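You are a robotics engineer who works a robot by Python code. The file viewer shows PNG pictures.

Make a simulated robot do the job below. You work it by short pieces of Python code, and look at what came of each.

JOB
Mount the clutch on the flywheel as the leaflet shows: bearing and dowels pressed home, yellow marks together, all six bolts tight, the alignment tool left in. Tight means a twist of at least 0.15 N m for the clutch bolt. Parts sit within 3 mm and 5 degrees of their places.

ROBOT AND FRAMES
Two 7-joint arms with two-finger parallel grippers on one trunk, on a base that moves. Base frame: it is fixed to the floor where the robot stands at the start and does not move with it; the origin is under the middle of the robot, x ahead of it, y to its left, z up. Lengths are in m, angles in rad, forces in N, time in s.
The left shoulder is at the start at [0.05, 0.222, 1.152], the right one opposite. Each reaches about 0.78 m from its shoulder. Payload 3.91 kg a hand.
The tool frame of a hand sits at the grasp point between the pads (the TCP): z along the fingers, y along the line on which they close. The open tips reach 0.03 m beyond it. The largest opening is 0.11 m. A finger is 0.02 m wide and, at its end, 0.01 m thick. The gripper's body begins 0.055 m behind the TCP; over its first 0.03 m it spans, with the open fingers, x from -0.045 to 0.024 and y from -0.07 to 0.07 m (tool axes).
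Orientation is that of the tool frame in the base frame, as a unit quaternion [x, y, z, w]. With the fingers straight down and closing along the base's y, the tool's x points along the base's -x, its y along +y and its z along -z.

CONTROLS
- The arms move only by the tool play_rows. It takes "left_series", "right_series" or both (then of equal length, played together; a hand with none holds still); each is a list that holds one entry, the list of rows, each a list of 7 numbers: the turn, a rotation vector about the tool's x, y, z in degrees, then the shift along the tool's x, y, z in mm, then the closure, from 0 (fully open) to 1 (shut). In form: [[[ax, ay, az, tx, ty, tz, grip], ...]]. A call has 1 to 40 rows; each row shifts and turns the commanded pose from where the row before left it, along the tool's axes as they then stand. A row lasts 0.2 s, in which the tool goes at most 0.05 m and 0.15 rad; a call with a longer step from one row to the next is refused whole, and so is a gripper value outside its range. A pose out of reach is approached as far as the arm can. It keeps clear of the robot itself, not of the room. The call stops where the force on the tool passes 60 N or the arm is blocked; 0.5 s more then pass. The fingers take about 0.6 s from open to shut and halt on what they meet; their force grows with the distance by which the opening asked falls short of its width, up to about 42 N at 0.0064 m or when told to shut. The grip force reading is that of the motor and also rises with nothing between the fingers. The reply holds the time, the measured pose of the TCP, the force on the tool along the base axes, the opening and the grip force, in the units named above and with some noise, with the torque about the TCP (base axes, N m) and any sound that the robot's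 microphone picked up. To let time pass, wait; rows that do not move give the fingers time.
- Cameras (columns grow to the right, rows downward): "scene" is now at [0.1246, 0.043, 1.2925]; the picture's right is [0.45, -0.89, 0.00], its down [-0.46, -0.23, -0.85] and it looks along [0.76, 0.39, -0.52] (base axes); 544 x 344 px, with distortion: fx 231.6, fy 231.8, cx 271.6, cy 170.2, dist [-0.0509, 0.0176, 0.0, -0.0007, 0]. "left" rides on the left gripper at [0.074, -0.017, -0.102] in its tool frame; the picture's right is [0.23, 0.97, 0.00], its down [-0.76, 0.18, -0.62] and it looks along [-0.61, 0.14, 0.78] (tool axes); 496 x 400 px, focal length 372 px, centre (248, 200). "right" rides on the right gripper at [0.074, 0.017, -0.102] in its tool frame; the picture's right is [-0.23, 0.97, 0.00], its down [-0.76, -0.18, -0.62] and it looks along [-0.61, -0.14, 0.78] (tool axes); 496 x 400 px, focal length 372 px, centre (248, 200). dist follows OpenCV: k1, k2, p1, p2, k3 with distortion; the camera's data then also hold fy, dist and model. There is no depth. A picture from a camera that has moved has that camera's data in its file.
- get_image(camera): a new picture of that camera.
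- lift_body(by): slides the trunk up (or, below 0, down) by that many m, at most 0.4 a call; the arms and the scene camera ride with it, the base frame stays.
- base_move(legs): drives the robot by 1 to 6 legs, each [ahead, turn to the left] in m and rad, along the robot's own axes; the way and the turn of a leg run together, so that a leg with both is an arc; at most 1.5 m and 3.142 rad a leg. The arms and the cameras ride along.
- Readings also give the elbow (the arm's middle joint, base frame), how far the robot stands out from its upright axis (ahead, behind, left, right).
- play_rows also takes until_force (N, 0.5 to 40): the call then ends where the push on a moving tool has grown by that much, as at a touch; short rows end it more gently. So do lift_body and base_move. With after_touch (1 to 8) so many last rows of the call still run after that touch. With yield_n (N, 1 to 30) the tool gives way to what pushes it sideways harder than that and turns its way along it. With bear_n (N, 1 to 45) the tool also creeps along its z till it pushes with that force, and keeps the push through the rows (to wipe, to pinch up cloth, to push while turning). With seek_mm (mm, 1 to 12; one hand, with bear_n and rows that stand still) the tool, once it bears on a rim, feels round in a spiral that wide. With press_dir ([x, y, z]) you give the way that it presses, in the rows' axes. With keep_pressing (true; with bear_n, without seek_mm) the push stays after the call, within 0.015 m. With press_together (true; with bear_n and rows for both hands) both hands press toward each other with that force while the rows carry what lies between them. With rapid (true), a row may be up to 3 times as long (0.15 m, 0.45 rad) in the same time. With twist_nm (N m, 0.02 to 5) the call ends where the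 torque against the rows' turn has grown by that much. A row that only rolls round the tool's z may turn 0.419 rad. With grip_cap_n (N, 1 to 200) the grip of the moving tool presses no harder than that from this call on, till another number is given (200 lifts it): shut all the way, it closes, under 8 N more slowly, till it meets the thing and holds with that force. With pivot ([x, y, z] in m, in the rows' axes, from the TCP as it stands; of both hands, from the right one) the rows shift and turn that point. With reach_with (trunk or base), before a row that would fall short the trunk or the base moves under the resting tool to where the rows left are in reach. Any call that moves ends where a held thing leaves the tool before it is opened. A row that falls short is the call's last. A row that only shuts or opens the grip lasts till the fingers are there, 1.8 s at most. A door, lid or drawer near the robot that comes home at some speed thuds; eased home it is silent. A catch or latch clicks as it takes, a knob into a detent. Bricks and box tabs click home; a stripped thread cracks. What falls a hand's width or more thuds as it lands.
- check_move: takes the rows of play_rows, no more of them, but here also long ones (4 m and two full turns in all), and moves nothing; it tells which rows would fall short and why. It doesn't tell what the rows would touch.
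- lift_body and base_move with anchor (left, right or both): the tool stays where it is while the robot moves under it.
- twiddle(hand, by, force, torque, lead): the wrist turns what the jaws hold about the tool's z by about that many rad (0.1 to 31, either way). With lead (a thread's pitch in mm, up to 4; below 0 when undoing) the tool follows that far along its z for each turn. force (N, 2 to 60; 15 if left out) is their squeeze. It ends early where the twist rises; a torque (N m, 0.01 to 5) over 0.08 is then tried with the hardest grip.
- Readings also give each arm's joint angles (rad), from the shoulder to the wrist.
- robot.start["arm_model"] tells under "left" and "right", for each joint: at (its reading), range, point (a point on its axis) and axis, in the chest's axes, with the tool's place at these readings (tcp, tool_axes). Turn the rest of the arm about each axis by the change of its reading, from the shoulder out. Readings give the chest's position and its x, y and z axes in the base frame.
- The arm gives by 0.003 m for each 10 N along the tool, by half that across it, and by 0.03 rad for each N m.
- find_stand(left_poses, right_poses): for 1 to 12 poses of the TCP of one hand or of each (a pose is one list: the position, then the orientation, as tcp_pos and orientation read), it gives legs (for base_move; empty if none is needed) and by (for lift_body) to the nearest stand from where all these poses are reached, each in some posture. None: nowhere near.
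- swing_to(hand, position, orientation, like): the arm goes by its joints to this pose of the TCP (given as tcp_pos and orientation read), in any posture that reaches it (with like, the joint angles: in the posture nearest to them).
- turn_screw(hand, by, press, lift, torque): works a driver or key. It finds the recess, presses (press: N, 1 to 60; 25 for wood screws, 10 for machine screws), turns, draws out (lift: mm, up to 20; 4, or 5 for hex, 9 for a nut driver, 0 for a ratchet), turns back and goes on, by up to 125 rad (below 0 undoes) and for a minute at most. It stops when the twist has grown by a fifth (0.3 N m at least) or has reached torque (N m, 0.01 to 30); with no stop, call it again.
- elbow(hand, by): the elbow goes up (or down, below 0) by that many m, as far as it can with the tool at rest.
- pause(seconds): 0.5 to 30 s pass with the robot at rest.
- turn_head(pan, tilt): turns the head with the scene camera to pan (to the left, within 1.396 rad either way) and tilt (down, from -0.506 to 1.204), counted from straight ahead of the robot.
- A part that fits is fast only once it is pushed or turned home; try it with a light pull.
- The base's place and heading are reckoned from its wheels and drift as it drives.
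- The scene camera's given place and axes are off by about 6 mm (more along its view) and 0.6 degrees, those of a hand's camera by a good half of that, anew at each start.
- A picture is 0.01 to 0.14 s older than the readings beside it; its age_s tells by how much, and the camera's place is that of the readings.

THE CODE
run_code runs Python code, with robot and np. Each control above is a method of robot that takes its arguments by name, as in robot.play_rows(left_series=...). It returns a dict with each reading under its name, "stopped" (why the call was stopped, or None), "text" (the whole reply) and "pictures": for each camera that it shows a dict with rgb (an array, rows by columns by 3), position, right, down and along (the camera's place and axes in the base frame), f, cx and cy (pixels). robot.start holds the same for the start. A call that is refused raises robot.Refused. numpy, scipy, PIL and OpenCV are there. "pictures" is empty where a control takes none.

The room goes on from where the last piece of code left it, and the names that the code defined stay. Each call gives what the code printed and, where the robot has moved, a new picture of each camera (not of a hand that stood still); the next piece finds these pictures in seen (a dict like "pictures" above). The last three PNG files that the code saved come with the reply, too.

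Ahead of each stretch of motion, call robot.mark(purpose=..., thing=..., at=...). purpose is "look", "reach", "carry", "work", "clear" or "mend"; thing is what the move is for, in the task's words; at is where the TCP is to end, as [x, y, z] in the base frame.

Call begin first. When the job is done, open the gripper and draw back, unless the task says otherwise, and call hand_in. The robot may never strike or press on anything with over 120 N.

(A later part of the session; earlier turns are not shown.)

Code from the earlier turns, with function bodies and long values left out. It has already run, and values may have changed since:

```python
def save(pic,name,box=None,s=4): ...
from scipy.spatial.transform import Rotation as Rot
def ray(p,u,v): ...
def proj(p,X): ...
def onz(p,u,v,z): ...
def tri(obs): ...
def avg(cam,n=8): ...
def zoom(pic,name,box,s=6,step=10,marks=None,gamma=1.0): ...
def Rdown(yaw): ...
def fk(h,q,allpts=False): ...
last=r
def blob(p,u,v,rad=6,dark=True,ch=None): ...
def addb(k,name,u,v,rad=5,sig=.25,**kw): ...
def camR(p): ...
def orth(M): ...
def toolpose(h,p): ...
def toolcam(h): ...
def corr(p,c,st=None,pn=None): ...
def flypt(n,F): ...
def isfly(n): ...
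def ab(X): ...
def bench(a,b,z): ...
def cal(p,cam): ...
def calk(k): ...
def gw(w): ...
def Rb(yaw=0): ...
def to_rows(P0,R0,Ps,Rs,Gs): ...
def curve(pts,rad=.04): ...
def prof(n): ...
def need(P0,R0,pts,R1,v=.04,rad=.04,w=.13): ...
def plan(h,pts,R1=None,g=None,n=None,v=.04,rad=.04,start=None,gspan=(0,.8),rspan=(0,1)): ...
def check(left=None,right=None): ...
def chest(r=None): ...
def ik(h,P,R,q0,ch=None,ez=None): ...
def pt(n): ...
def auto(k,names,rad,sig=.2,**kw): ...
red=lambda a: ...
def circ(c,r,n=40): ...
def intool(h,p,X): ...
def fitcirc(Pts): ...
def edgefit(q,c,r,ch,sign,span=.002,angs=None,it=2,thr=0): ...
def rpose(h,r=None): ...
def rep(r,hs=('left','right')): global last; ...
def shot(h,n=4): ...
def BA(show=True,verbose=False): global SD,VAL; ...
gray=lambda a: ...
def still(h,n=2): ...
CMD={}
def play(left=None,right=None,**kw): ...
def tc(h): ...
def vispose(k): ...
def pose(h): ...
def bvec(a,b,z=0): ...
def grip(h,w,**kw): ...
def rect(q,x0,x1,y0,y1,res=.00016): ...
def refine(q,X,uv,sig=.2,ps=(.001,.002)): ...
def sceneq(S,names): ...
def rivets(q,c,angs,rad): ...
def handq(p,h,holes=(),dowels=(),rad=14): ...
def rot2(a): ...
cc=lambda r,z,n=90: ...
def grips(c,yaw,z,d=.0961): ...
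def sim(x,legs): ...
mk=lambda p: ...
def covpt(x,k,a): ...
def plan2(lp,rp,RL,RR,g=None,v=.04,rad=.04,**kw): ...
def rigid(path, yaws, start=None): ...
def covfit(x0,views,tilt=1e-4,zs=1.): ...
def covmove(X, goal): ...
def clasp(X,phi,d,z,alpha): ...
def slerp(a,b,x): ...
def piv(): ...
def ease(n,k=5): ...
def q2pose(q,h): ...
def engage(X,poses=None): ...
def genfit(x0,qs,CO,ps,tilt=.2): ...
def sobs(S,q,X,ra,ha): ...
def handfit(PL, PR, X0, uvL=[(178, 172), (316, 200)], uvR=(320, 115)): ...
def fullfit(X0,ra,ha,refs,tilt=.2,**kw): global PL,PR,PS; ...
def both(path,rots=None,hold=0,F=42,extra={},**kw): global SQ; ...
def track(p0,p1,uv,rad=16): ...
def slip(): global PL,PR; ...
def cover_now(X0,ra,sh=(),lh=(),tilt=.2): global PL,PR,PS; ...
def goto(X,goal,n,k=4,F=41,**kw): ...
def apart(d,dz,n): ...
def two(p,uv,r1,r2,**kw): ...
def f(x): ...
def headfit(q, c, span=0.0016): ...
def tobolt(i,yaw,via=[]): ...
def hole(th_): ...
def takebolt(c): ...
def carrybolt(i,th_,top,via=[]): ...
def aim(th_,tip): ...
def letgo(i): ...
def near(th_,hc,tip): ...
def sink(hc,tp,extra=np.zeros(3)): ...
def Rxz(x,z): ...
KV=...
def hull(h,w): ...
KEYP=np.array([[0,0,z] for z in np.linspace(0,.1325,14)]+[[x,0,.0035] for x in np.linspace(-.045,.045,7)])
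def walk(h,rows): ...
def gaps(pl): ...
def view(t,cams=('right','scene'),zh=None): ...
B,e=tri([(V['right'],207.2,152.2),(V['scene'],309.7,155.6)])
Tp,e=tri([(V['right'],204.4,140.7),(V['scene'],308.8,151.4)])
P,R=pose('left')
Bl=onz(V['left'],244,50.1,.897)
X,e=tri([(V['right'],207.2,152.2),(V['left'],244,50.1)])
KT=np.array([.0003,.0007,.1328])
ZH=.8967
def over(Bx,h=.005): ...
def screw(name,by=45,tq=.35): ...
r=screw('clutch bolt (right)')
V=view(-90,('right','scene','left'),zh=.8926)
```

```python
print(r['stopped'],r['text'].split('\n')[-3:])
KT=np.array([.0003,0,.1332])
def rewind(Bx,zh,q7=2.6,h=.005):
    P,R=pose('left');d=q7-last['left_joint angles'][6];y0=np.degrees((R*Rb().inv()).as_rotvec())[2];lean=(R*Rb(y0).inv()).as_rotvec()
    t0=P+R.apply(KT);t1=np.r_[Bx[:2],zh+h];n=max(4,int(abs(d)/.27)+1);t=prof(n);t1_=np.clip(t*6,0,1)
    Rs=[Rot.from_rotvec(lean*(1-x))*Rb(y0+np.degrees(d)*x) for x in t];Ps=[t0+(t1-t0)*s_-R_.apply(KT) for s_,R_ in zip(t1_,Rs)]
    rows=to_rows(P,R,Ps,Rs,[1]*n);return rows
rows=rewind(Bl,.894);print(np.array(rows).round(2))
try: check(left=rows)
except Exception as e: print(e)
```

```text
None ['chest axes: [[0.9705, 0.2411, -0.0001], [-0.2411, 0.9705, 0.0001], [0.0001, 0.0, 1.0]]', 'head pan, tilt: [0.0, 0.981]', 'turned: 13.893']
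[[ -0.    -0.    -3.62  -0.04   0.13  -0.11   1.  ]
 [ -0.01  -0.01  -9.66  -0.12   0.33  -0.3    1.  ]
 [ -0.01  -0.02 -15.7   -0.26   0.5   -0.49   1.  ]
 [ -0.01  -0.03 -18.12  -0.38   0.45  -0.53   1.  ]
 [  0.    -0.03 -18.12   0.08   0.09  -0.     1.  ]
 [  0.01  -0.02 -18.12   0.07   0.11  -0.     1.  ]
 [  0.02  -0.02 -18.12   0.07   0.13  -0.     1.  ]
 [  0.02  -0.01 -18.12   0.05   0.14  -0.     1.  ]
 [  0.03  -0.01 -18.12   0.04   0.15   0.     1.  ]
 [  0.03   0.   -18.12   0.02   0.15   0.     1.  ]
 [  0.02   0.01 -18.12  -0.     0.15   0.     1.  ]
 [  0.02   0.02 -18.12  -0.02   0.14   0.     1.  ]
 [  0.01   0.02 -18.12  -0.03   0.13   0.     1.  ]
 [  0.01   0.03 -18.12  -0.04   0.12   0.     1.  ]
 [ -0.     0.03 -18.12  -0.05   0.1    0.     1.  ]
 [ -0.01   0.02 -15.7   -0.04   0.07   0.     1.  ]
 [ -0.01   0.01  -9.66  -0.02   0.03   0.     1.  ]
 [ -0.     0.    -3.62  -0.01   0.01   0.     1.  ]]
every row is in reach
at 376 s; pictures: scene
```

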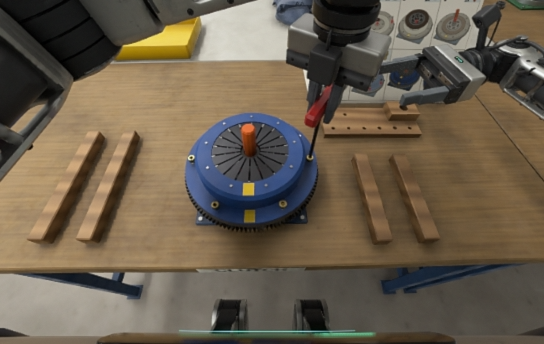

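```python
def rewind(Bx,zh,q7=2.6,h=.005):
    P,R=pose('left');d=q7-last['left_joint angles'][6];y0=np.degrees((R*Rb().inv()).as_rotvec())[2]
    R1=Rb(y0+(3 if d>.5 else 0));T=np.r_[Bx[:2],zh+h+KT[2]];rows=to_rows(P,R,[T],[R1],[1])
    if d>.5:
        n=max(4,int(d/.3)+1);t=np.diff(np.r_[0,prof(n)]);rows+=[[0,0,float(-min(23.5,(np.degrees(d)-3)*x)),0,0,0,1] for x in t]
    play(left=rows)
robot.mark(purpose='work',thing='clutch bolt (right)',at=list(pose('left')[0]-[0,0,.008]))
rewind(Bl,.894)
V=view(-90,('right','scene','left'),zh=.894)
```

```text
clock: 380.1 | left joints allow a turn about the tool's z of: [5.585, -0.349]
   left ab [ 0.0004 -0.1176  1.0315] cam-d [ 0.8  0.  -0.2] z [ 0.003 -0.004] [ 0.003 -0.004] yaw 63.0 F [-0.1, 0.1, -0.8] T [-0.03, 0.0, 0.0] w 0.0173 g 41.5 q [1.7, 0.017, -1.492, 1.48, 1.691, -1.658, 2.588]
   meas-cmd [ 0.7  0.1 -0.7] [-3.7 -2.8  0.5]
tip [ 0.0005 -0.1184  0.8983] bolt [ 0.     -0.1167  0.894 ]
at 380 s; pictures: scene, left, a.png, b.png, c.png
```

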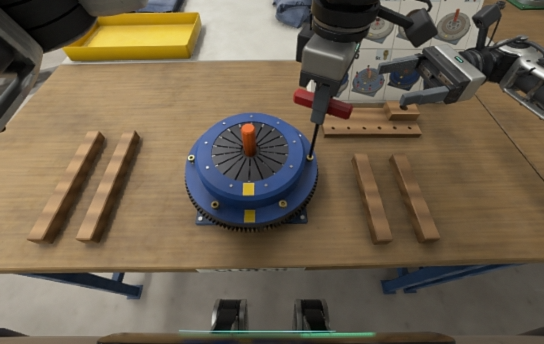

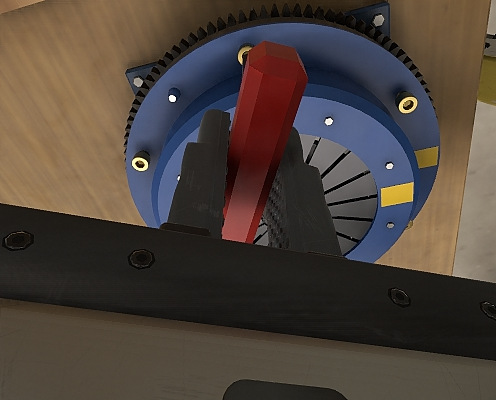

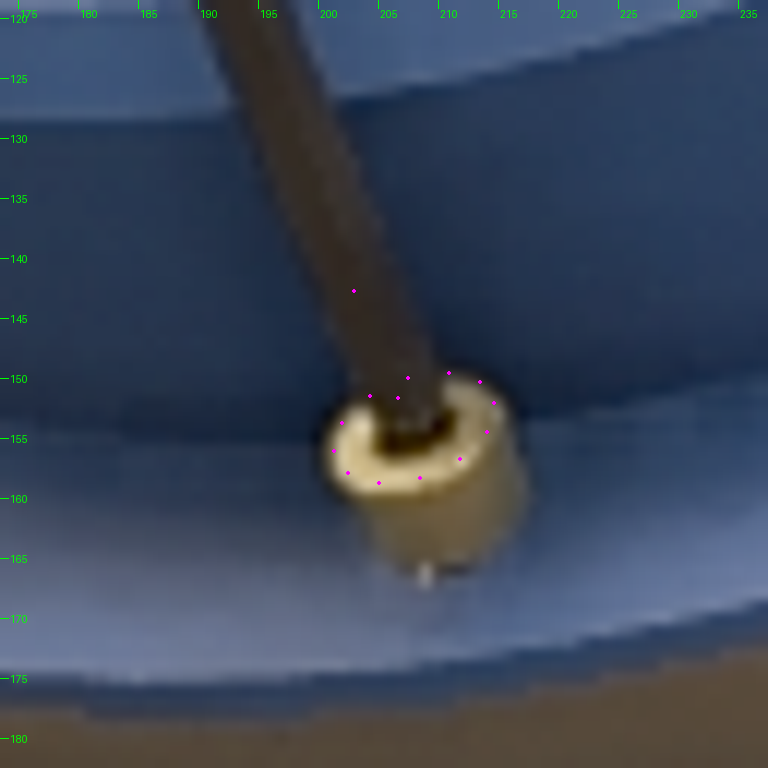

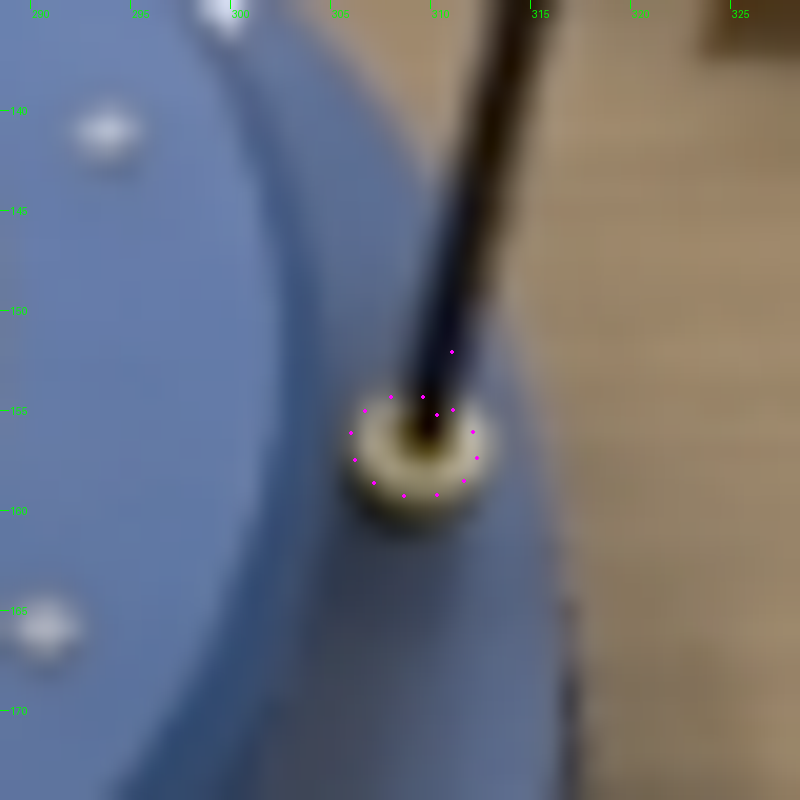

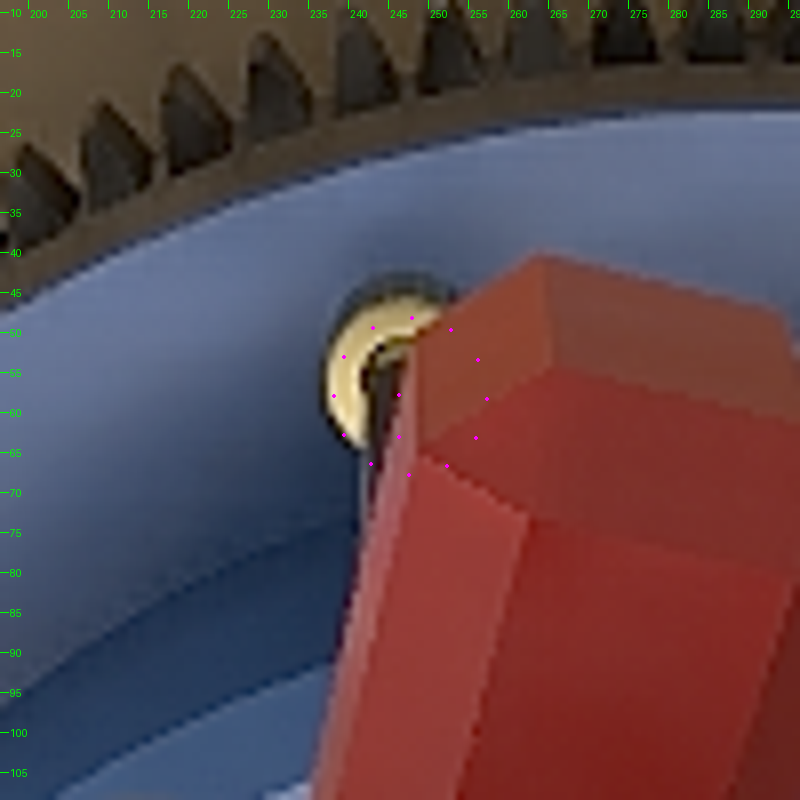

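```python
r=screw('clutch bolt (right)');print(r['stopped'])
V=view(-90,('right','scene','left'),zh=.8926)
```

```text
clock: 423.6 | turned: 11.659 | stopped: the twist has grown
   left ab [ 0.0009 -0.1173  1.0222] cam-d [ 0.7  0.5 -0.5] z [0.002 0.001] [0.003 0.001] yaw -161.3 F [1.2, -0.4, -0.7] T [0.03, -0.03, -0.02] w 0.0173 g 42.0 q [1.583, 0.005, -1.389, 1.484, 1.566, -1.754, -1.319]
the twist has grown
tip [ 0.0016 -0.1172  0.889 ] bolt [ 0.     -0.1167  0.8926]
at 424 s; pictures: scene, left, a.png, b.png, c.png
```

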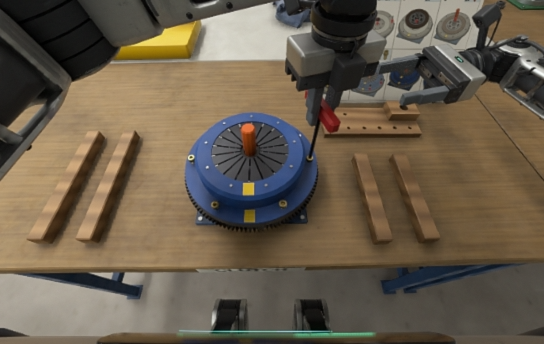

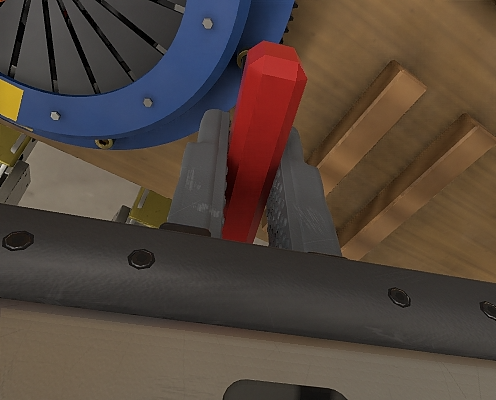

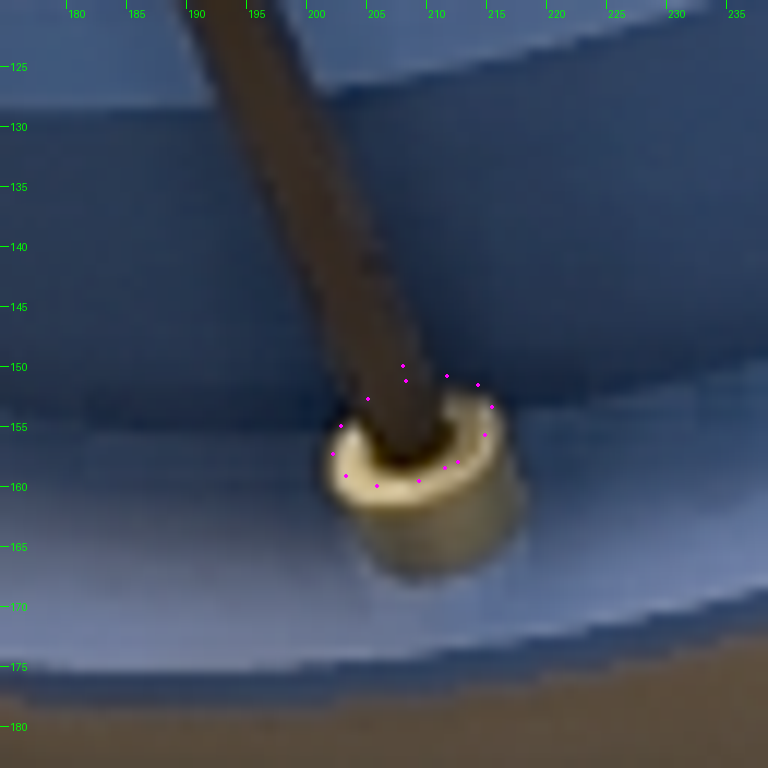

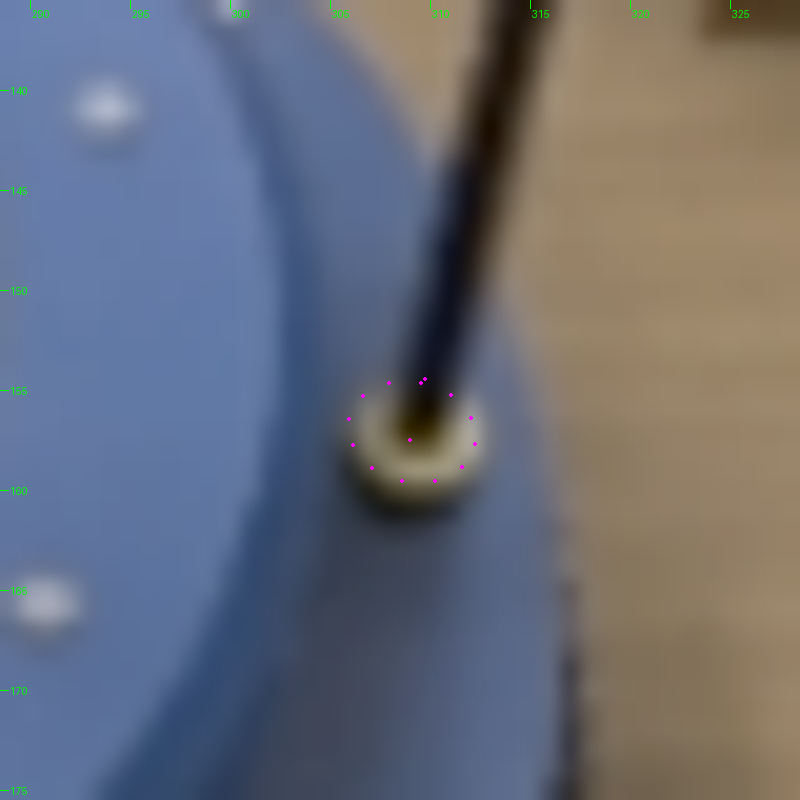

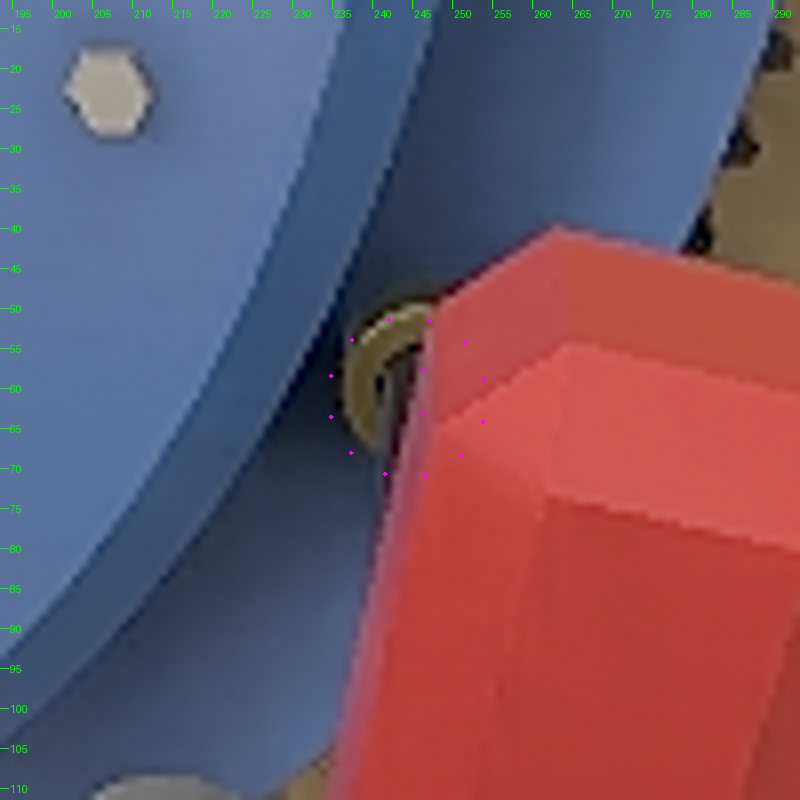

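```python
r=play(left=[[0,0,1.2,0,0,.1,1]]*12,twist_nm=.28);print(r['stopped'])
```

```text
clock: 425.5 | left joints allow a turn about the tool's z of: [1.396, -4.363] | stopped in row 8 (left hand): the torque grew by the amount asked; the commanded pose is now the measured one
   left ab [ 0.0023 -0.1167  1.022 ] cam-d [-0.4 -0.1 -0.2] z [-0.002 -0.002] [-0.003 -0.002] yaw -168.5 F [0.2, 0.3, 0.1] T [-0.05, 0.0, 0.12] w 0.0173 g 42.6 q [1.58, 0.003, -1.384, 1.477, 1.566, -1.758, -1.452]
stopped in row 8 (left hand): the torque grew by the amount asked; the commanded pose is now the measured one
at 426 s; pictures: scene, left
```

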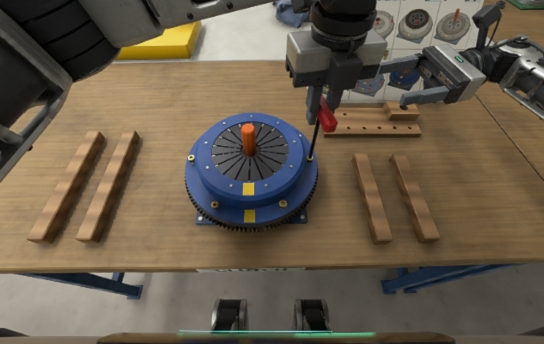

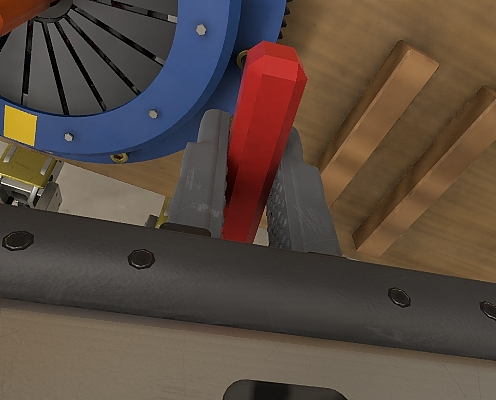

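```python
def yawof(R): return np.degrees((R*Rb().inv()).as_rotvec())[2]
def nextbolt(t,via,name,q7=2.6):
    P,R=pose('left');qn=np.array(last['left_joint angles']);x=R.apply([-1,0,0]);y0=np.degrees(np.arctan2(x[1],x[0])-VAL['F'][4]);lean=(R*Rb(y0).inv()).as_rotvec()
    T=np.r_[hole(t)[:2],ZH+.0105+KT[2]];zt=.945+KT[2]
    q_,e,_=ik('left',T,Rb(0),np.r_[qn[:6],1.4]);q0_,_,_=ik('left',P,Rb(0),np.r_[qn[:6],1.4]);d=np.degrees(q7-qn[6]-(q_[6]-q0_[6]));print('ik',q_,e,'roll',d)
    n=int(min(37,max(20,abs(np.radians(d))/.118+1)));c,s=curve([P+[0,0,.006],np.r_[P[:2],zt]]+[bench(a,b,zt) for a,b in via]+[np.r_[T[:2],zt],T],.02);tt=prof(n)
    d=np.sign(d)*min(abs(d),np.degrees(.147)/np.diff(tt).max())
    Ps=[P,P+[0,0,.002],P+[0,0,.006]]+list(np.stack([np.interp(tt*s[-1],s,c[:,i]) for i in range(3)],1))
    b0=2.5 if last['left_torque'][2]>.06 else 0
    Rs=[Rot.from_rotvec(lean)*Rb(y0+b0)]*3+[Rot.from_rotvec(lean*(1-x))*Rb(y0+b0+(d-b0)*x) for x in tt]
    rows=to_rows(P,R,Ps,Rs,[1]*len(Ps));rows=rows if b0 else rows[1:]
    txt=robot.check_move(left_series=[rows])['text'];print(txt);assert txt.startswith('every')
    robot.mark(purpose='carry',thing='hex key to '+name,at=list(T));play(left=rows)
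nextbolt(90,[(-.055,0)],'clutch bolt (left)')
V=view(90,('scene','left'))
```

```text
ik [ 1.6573  0.7773 -1.4061  1.9874  1.7204 -1.7508  1.2468] 3.9437564667024396e-08 roll 246.23646864618615
every row is in reach
clock: 433.8 | left joints allow a turn about the tool's z of: [5.585, -0.524]
   left ab [-0.      0.1168  1.0381] cam-d [ 0.5 -0.8  0.2] z [-0.001 -0.001] [-0.001 -0.001] yaw 77.8 F [0.5, 0.3, -0.8] T [0.0, -0.03, 0.0] w 0.0173 g 42.0 q [1.948, 0.777, -1.759, 1.988, 1.848, -1.536, 2.557]
   meas-cmd [-0.   0.2 -2.3] [-1.3  1.   1.3]
tip [-0.0003  0.1164  0.9049] bolt [-0.      0.1167  0.8967]
at 434 s; pictures: scene, left, a.png, b.png
```

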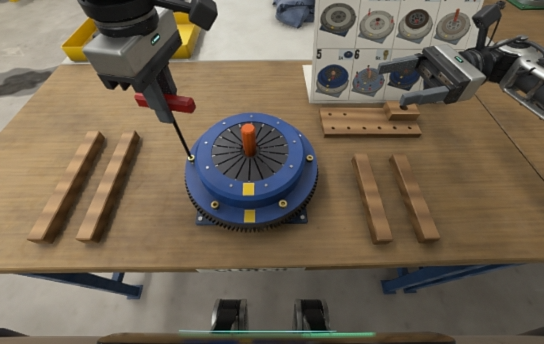

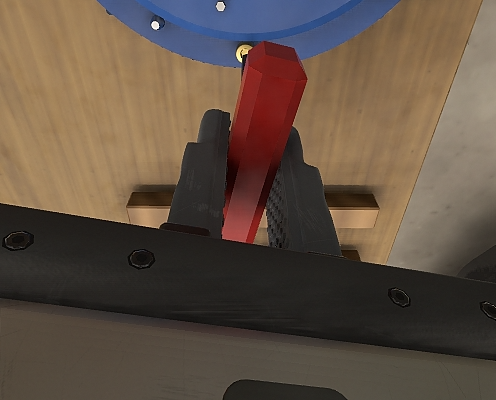

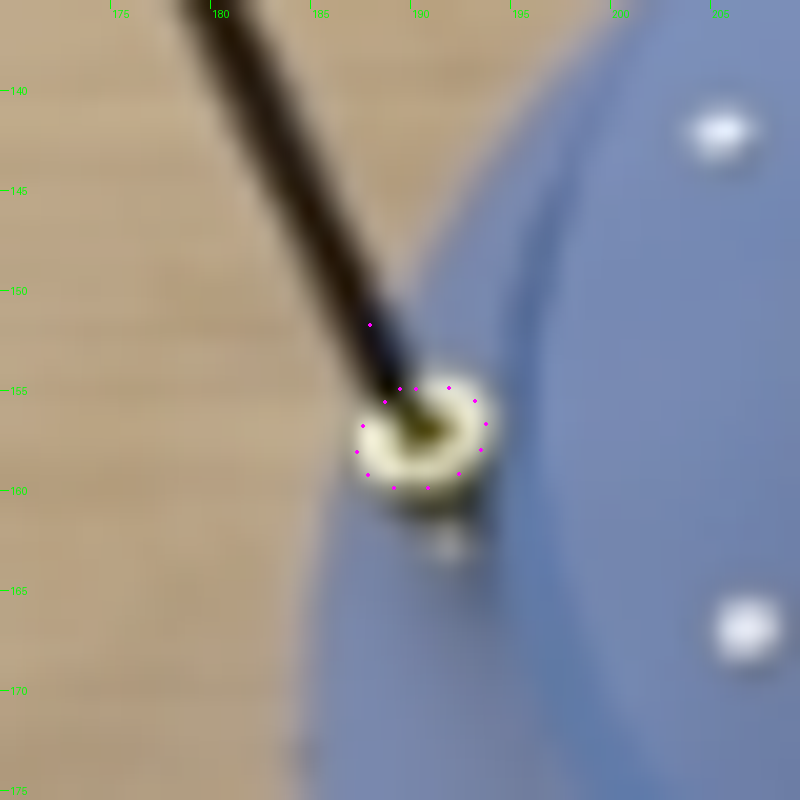

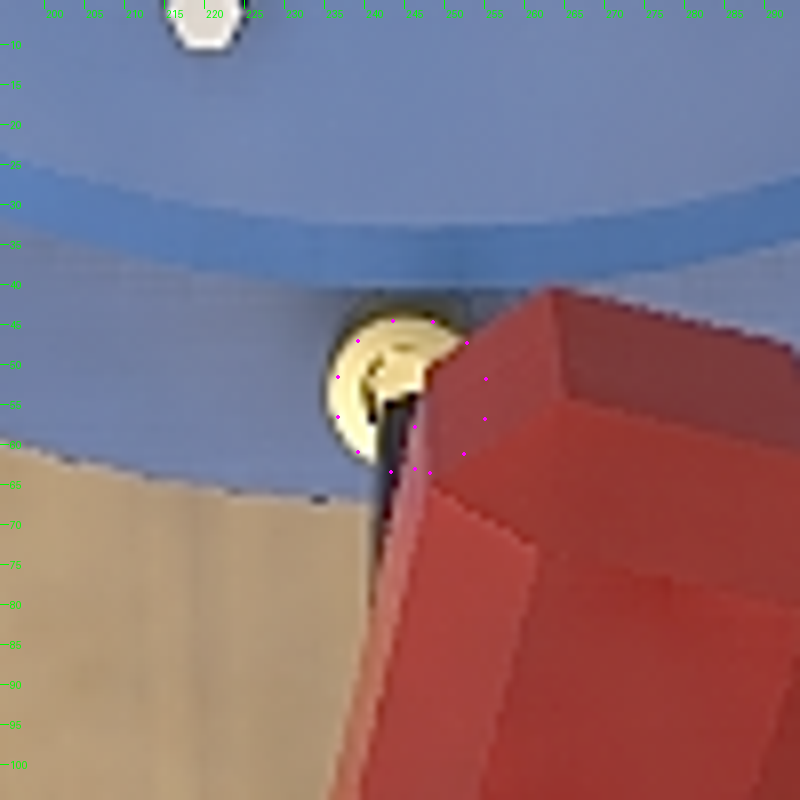

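```python
Bl=onz(V['left'],245,53.3,ZH);print(ab(Bl))
r=screw('clutch bolt (left)');print(r['stopped'])
V=view(90,('scene','left'),zh=.893)
```

```text
[0.0006 0.1161 0.8967]
clock: 498.7 | turned: 17.174
   left ab [0.0014 0.1181 1.0301] cam-d [ 0.5 -0.1 -0.4] z [ 0.007 -0.003] [ 0.006 -0.004] yaw 149.0 F [0.6, 0.4, -1.0] T [0.01, 0.01, -0.02] w 0.0173 g 42.1 q [1.504, 0.766, -1.255, 1.998, 1.637, -1.831, -2.431]
None
tip [0.0024 0.1173 0.8969] bolt [-0.      0.1167  0.893 ]
at 499 s; pictures: scene, left, a.png, b.png
```

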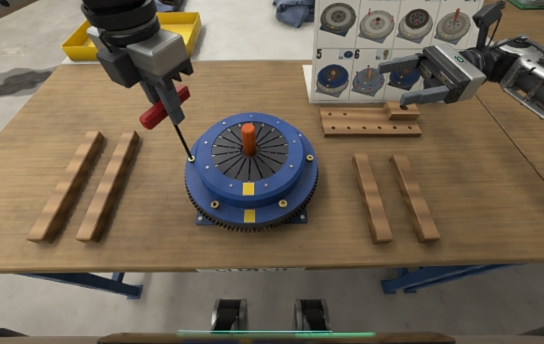

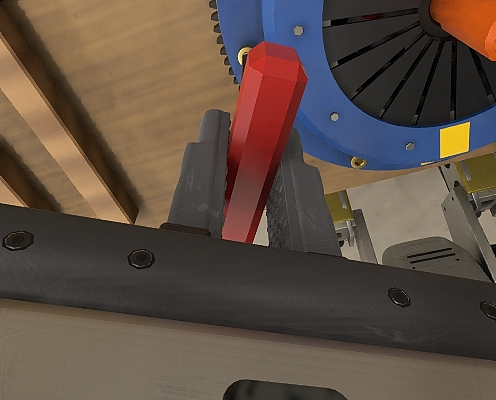

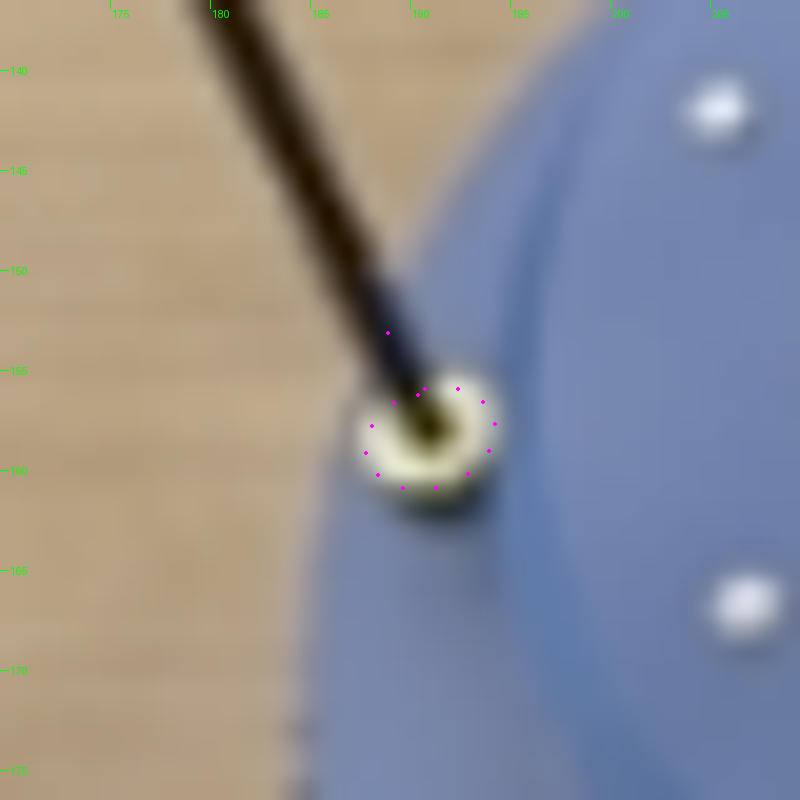

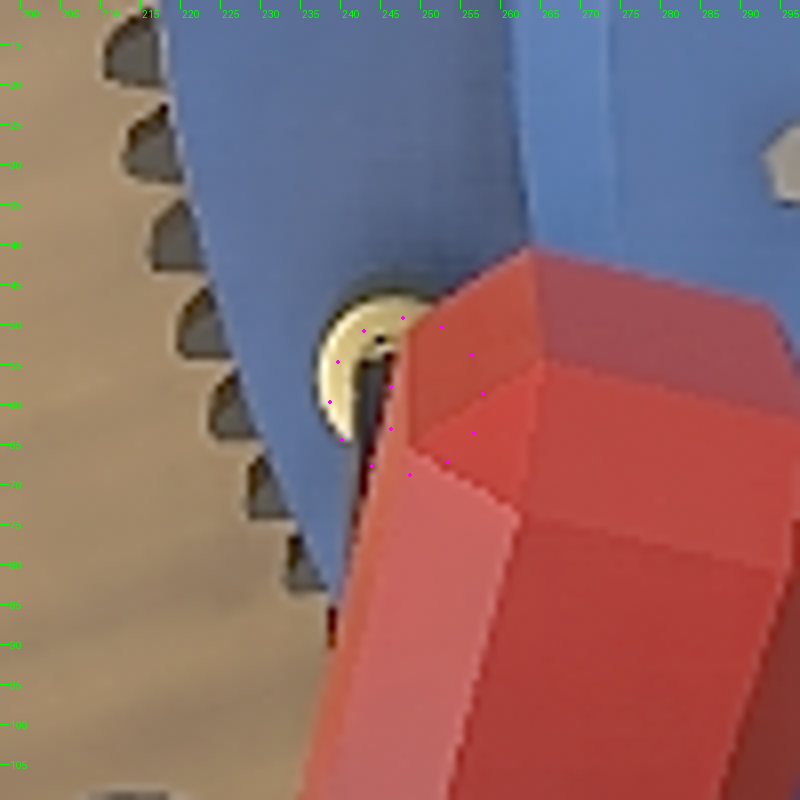

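```python
def tipnow():
    P,R=pose('left');return P+R.apply(KT)
rewind(.6*tipnow()+.4*Bl,.8935)
r=screw('clutch bolt (left)');print(r['stopped'])
V=view(90,('scene','left'),zh=.892)
```

```text
clock: 502.7 | left joints allow a turn about the tool's z of: [5.585, -0.349]
   left ab [0.0009 0.1156 1.032 ] cam-d [ 0.3 -0.1  0.1] z [0.001 0.001] [0.002 0.001] yaw 77.2 F [0.5, -0.7, 0.3] T [-0.02, 0.01, 0.0] w 0.0173 g 41.9 q [1.698, 0.784, -1.484, 1.991, 1.726, -1.695, 2.588]
   meas-cmd [-0.8 -1.2  0.3] [ 0.7 -0.9 -1.4]
clock: 544.8 | turned: 6.929 | stopped: the twist has grown
   left ab [0.0002 0.1168 1.0216] cam-d [ 0.3 -0.1 -0.3] z [-0.009  0.   ] [-0.009  0.002] yaw -26.8 F [0.4, -0.1, 0.1] T [-0.02, 0.08, -0.02] w 0.0173 g 42.1 q [1.593, 0.775, -1.384, 1.99, 1.677, -1.754, 0.775]
the twist has grown
tip [-0.0013  0.1173  0.8884] bolt [-0.      0.1167  0.892 ]
at 545 s; pictures: scene, left, a.png, b.png
```

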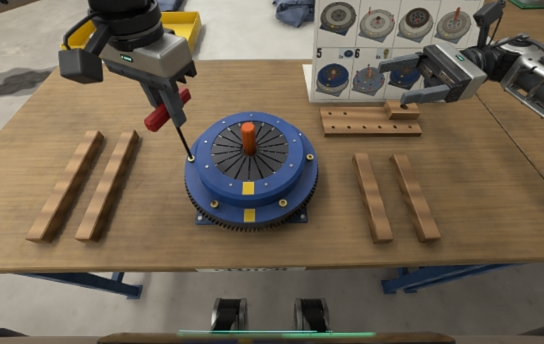

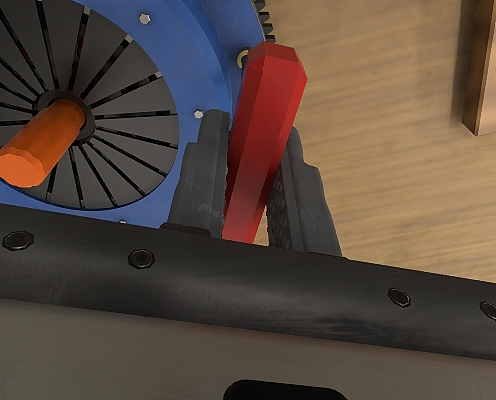

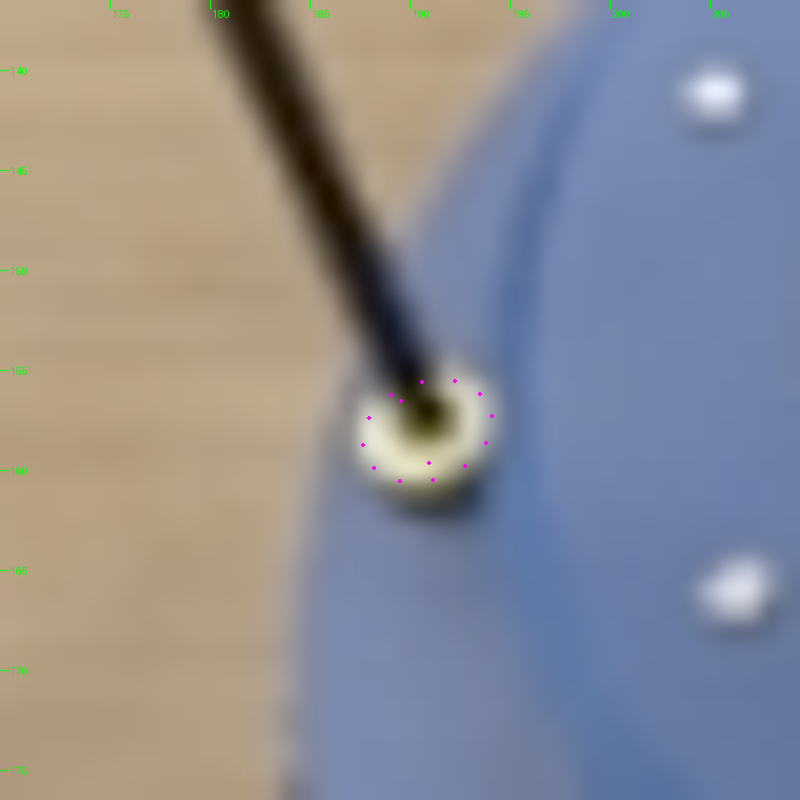

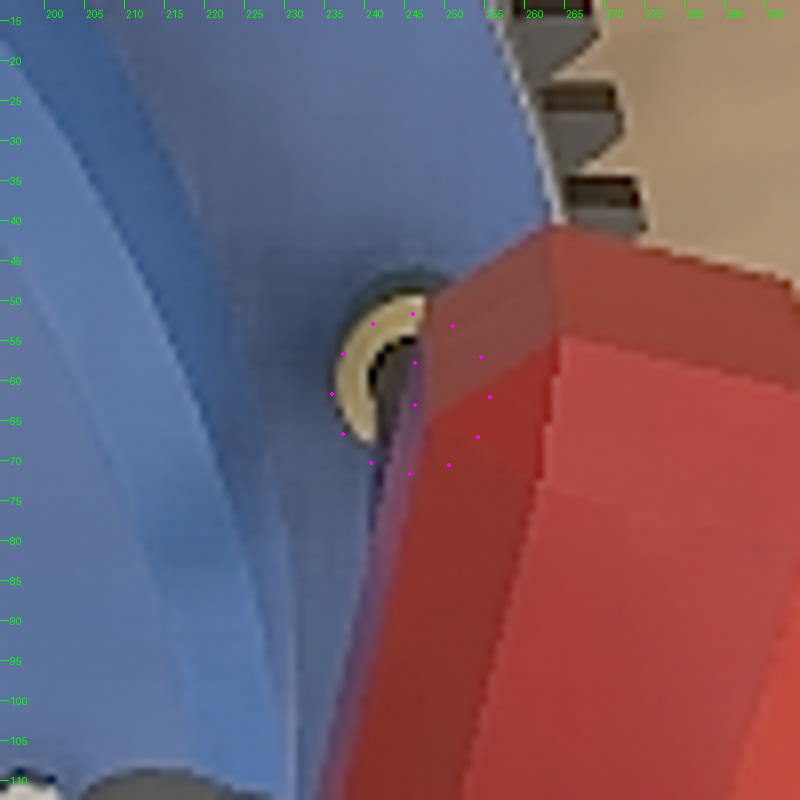

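```python
def prove():
    r=play(left=[[0,0,1.2,0,0,.1,1]]*14,twist_nm=.28);return bool(r['stopped'] and 'torque grew' in r['stopped'])
assert prove()
nextbolt(-150,[],'clutch bolt (near right)')
V=view(-150,('right','scene','left'))
```

```text
clock: 547.0 | left joints allow a turn about the tool's z of: [3.491, -2.269] | stopped in row 9 (left hand): the torque grew by the amount asked; the commanded pose is now the measured one
   left ab [0.0011 0.1172 1.0218] cam-d [ 0.8 -0.1 -0.1] z [-0.01  -0.003] [-0.009 -0.002] yaw -34.9 F [-0.5, 0.0, 0.2] T [-0.03, 0.05, 0.09] w 0.0173 g 41.7 q [1.585, 0.775, -1.374, 1.986, 1.676, -1.761, 0.63]
ik [ 1.7755  0.2092 -1.4704  1.998   1.8125 -1.6159  1.8225] 1.0503785917410946e-08 roll 79.84724032080786
every row is in reach
clock: 552.0 | left joints allow a turn about the tool's z of: [5.585, -1.047]
   left ab [-0.0999 -0.0584  1.0401] cam-d [ 0.6 -0.  -1.2] z [-0.002 -0.004] [-0.001 -0.004] yaw 44.9 F [-0.5, 0.2, -0.9] T [0.0, -0.01, 0.02] w 0.0173 g 41.6 q [1.866, 0.222, -1.55, 2.002, 1.871, -1.524, 2.58]
   meas-cmd [ 1.1 -0.  -0.3] [-3.6  1.9 -0.6]
tip [-0.1005 -0.059   0.9069] bolt [-0.101  -0.0583  0.8967]
at 552 s; pictures: scene, left, a.png, b.png, c.png
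```

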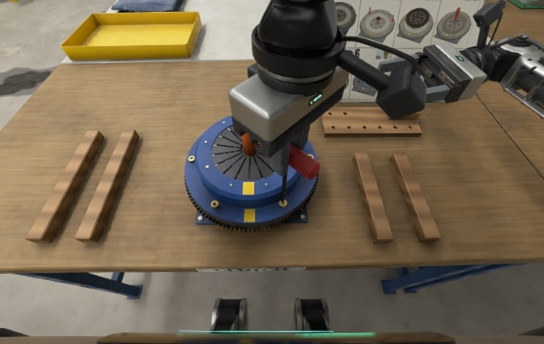

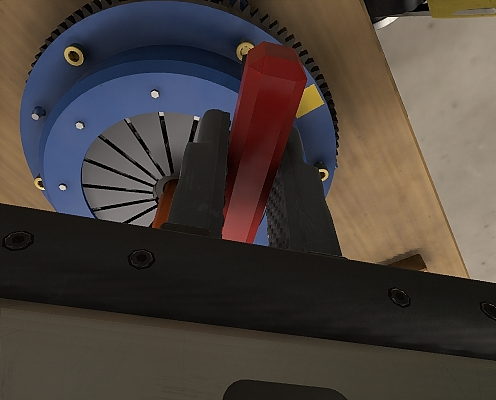

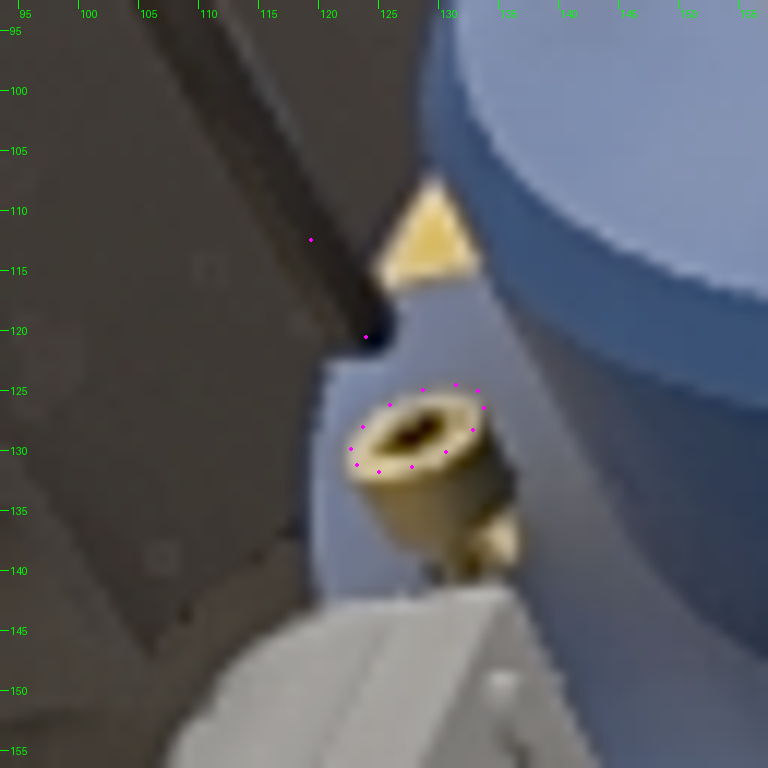

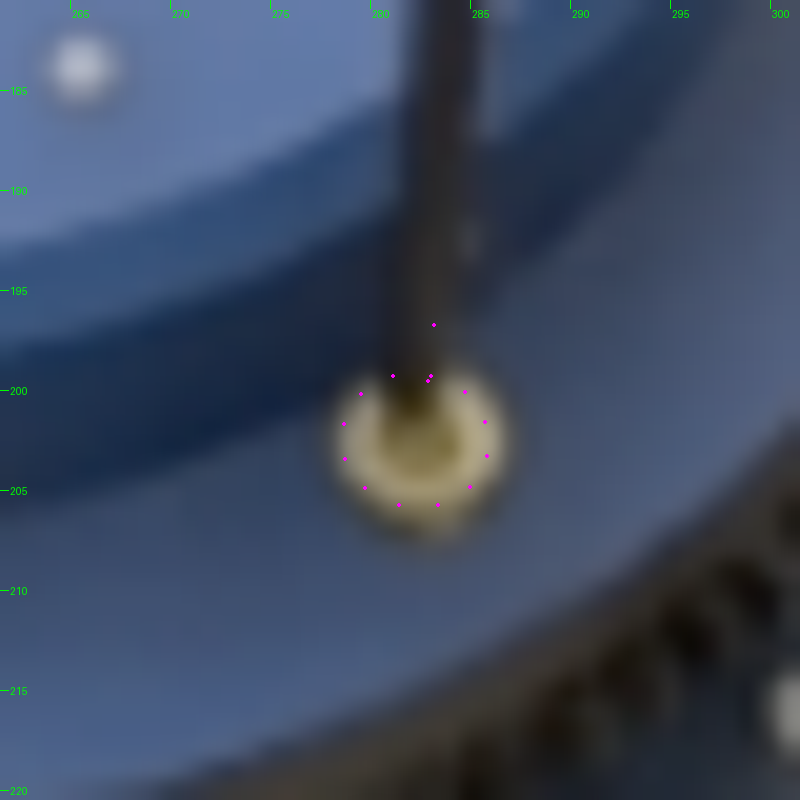

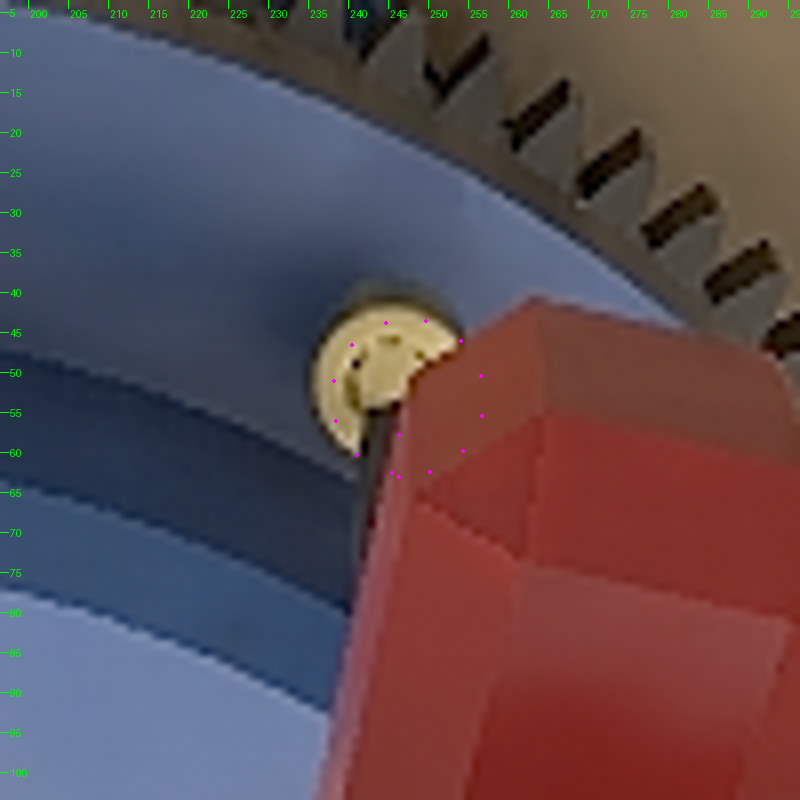

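```python
def over(Bx,h=.005):
    P,R=pose('left');T=np.r_[Bx[:2],ZH+h]-R.apply(KT);play(left=plan('left',[T],None,v=.004))
def drive(name,Bx):
    r=screw(name);tot=r['turned']
    if r['stopped'] is None and tot>8 and tipnow()[2]>.894:
        rewind(.6*tipnow()+.4*Bx,ZH-tot*.0002);r=screw(name);tot+=r['turned']
    print('total',tot,r['stopped'],ab(tipnow()));return r,tot
Bl=onz(V['left'],245,51.2,ZH);print(ab(Bl));over(Bl)
r,tot=drive('clutch bolt (near right)',Bl)
V=view(-150,('right','scene','left'),zh=.892)
```

```text
[-0.1003 -0.0604  0.8967]
clock: 552.8 | left joints allow a turn about the tool's z of: [5.585, -1.047]
   left ab [-0.1009 -0.0585  1.0357] cam-d [ 0.4 -0.2 -0.9] z [-0.001 -0.003] [-0.001 -0.003] yaw 44.9 F [-0.1, 0.3, -0.7] T [-0.03, 0.0, 0.03] w 0.0173 g 41.8 q [1.857, 0.216, -1.559, 2.002, 1.859, -1.518, 2.581]
   meas-cmd [-0.1  1.2  0.5] [-2.9  1.  -1.3]
clock: 613.5 | turned: 3.334
   left ab [-0.1014 -0.0582  1.0317] cam-d [-0.2  0.  -0.6] z [ 0.01  -0.004] [ 0.011 -0.004] yaw 113.1 F [-0.3, -0.2, -0.8] T [-0.01, 0.0, -0.01] w 0.0173 g 42.3 q [1.557, 0.178, -1.307, 2.019, 1.662, -1.808, -2.442]
total 3.334 None [-0.1    -0.0593  0.8985]
tip [-0.1    -0.0593  0.8985] bolt [-0.101  -0.0583  0.892 ]
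at 614 s; pictures: scene, left, a.png, b.png, c.png
```

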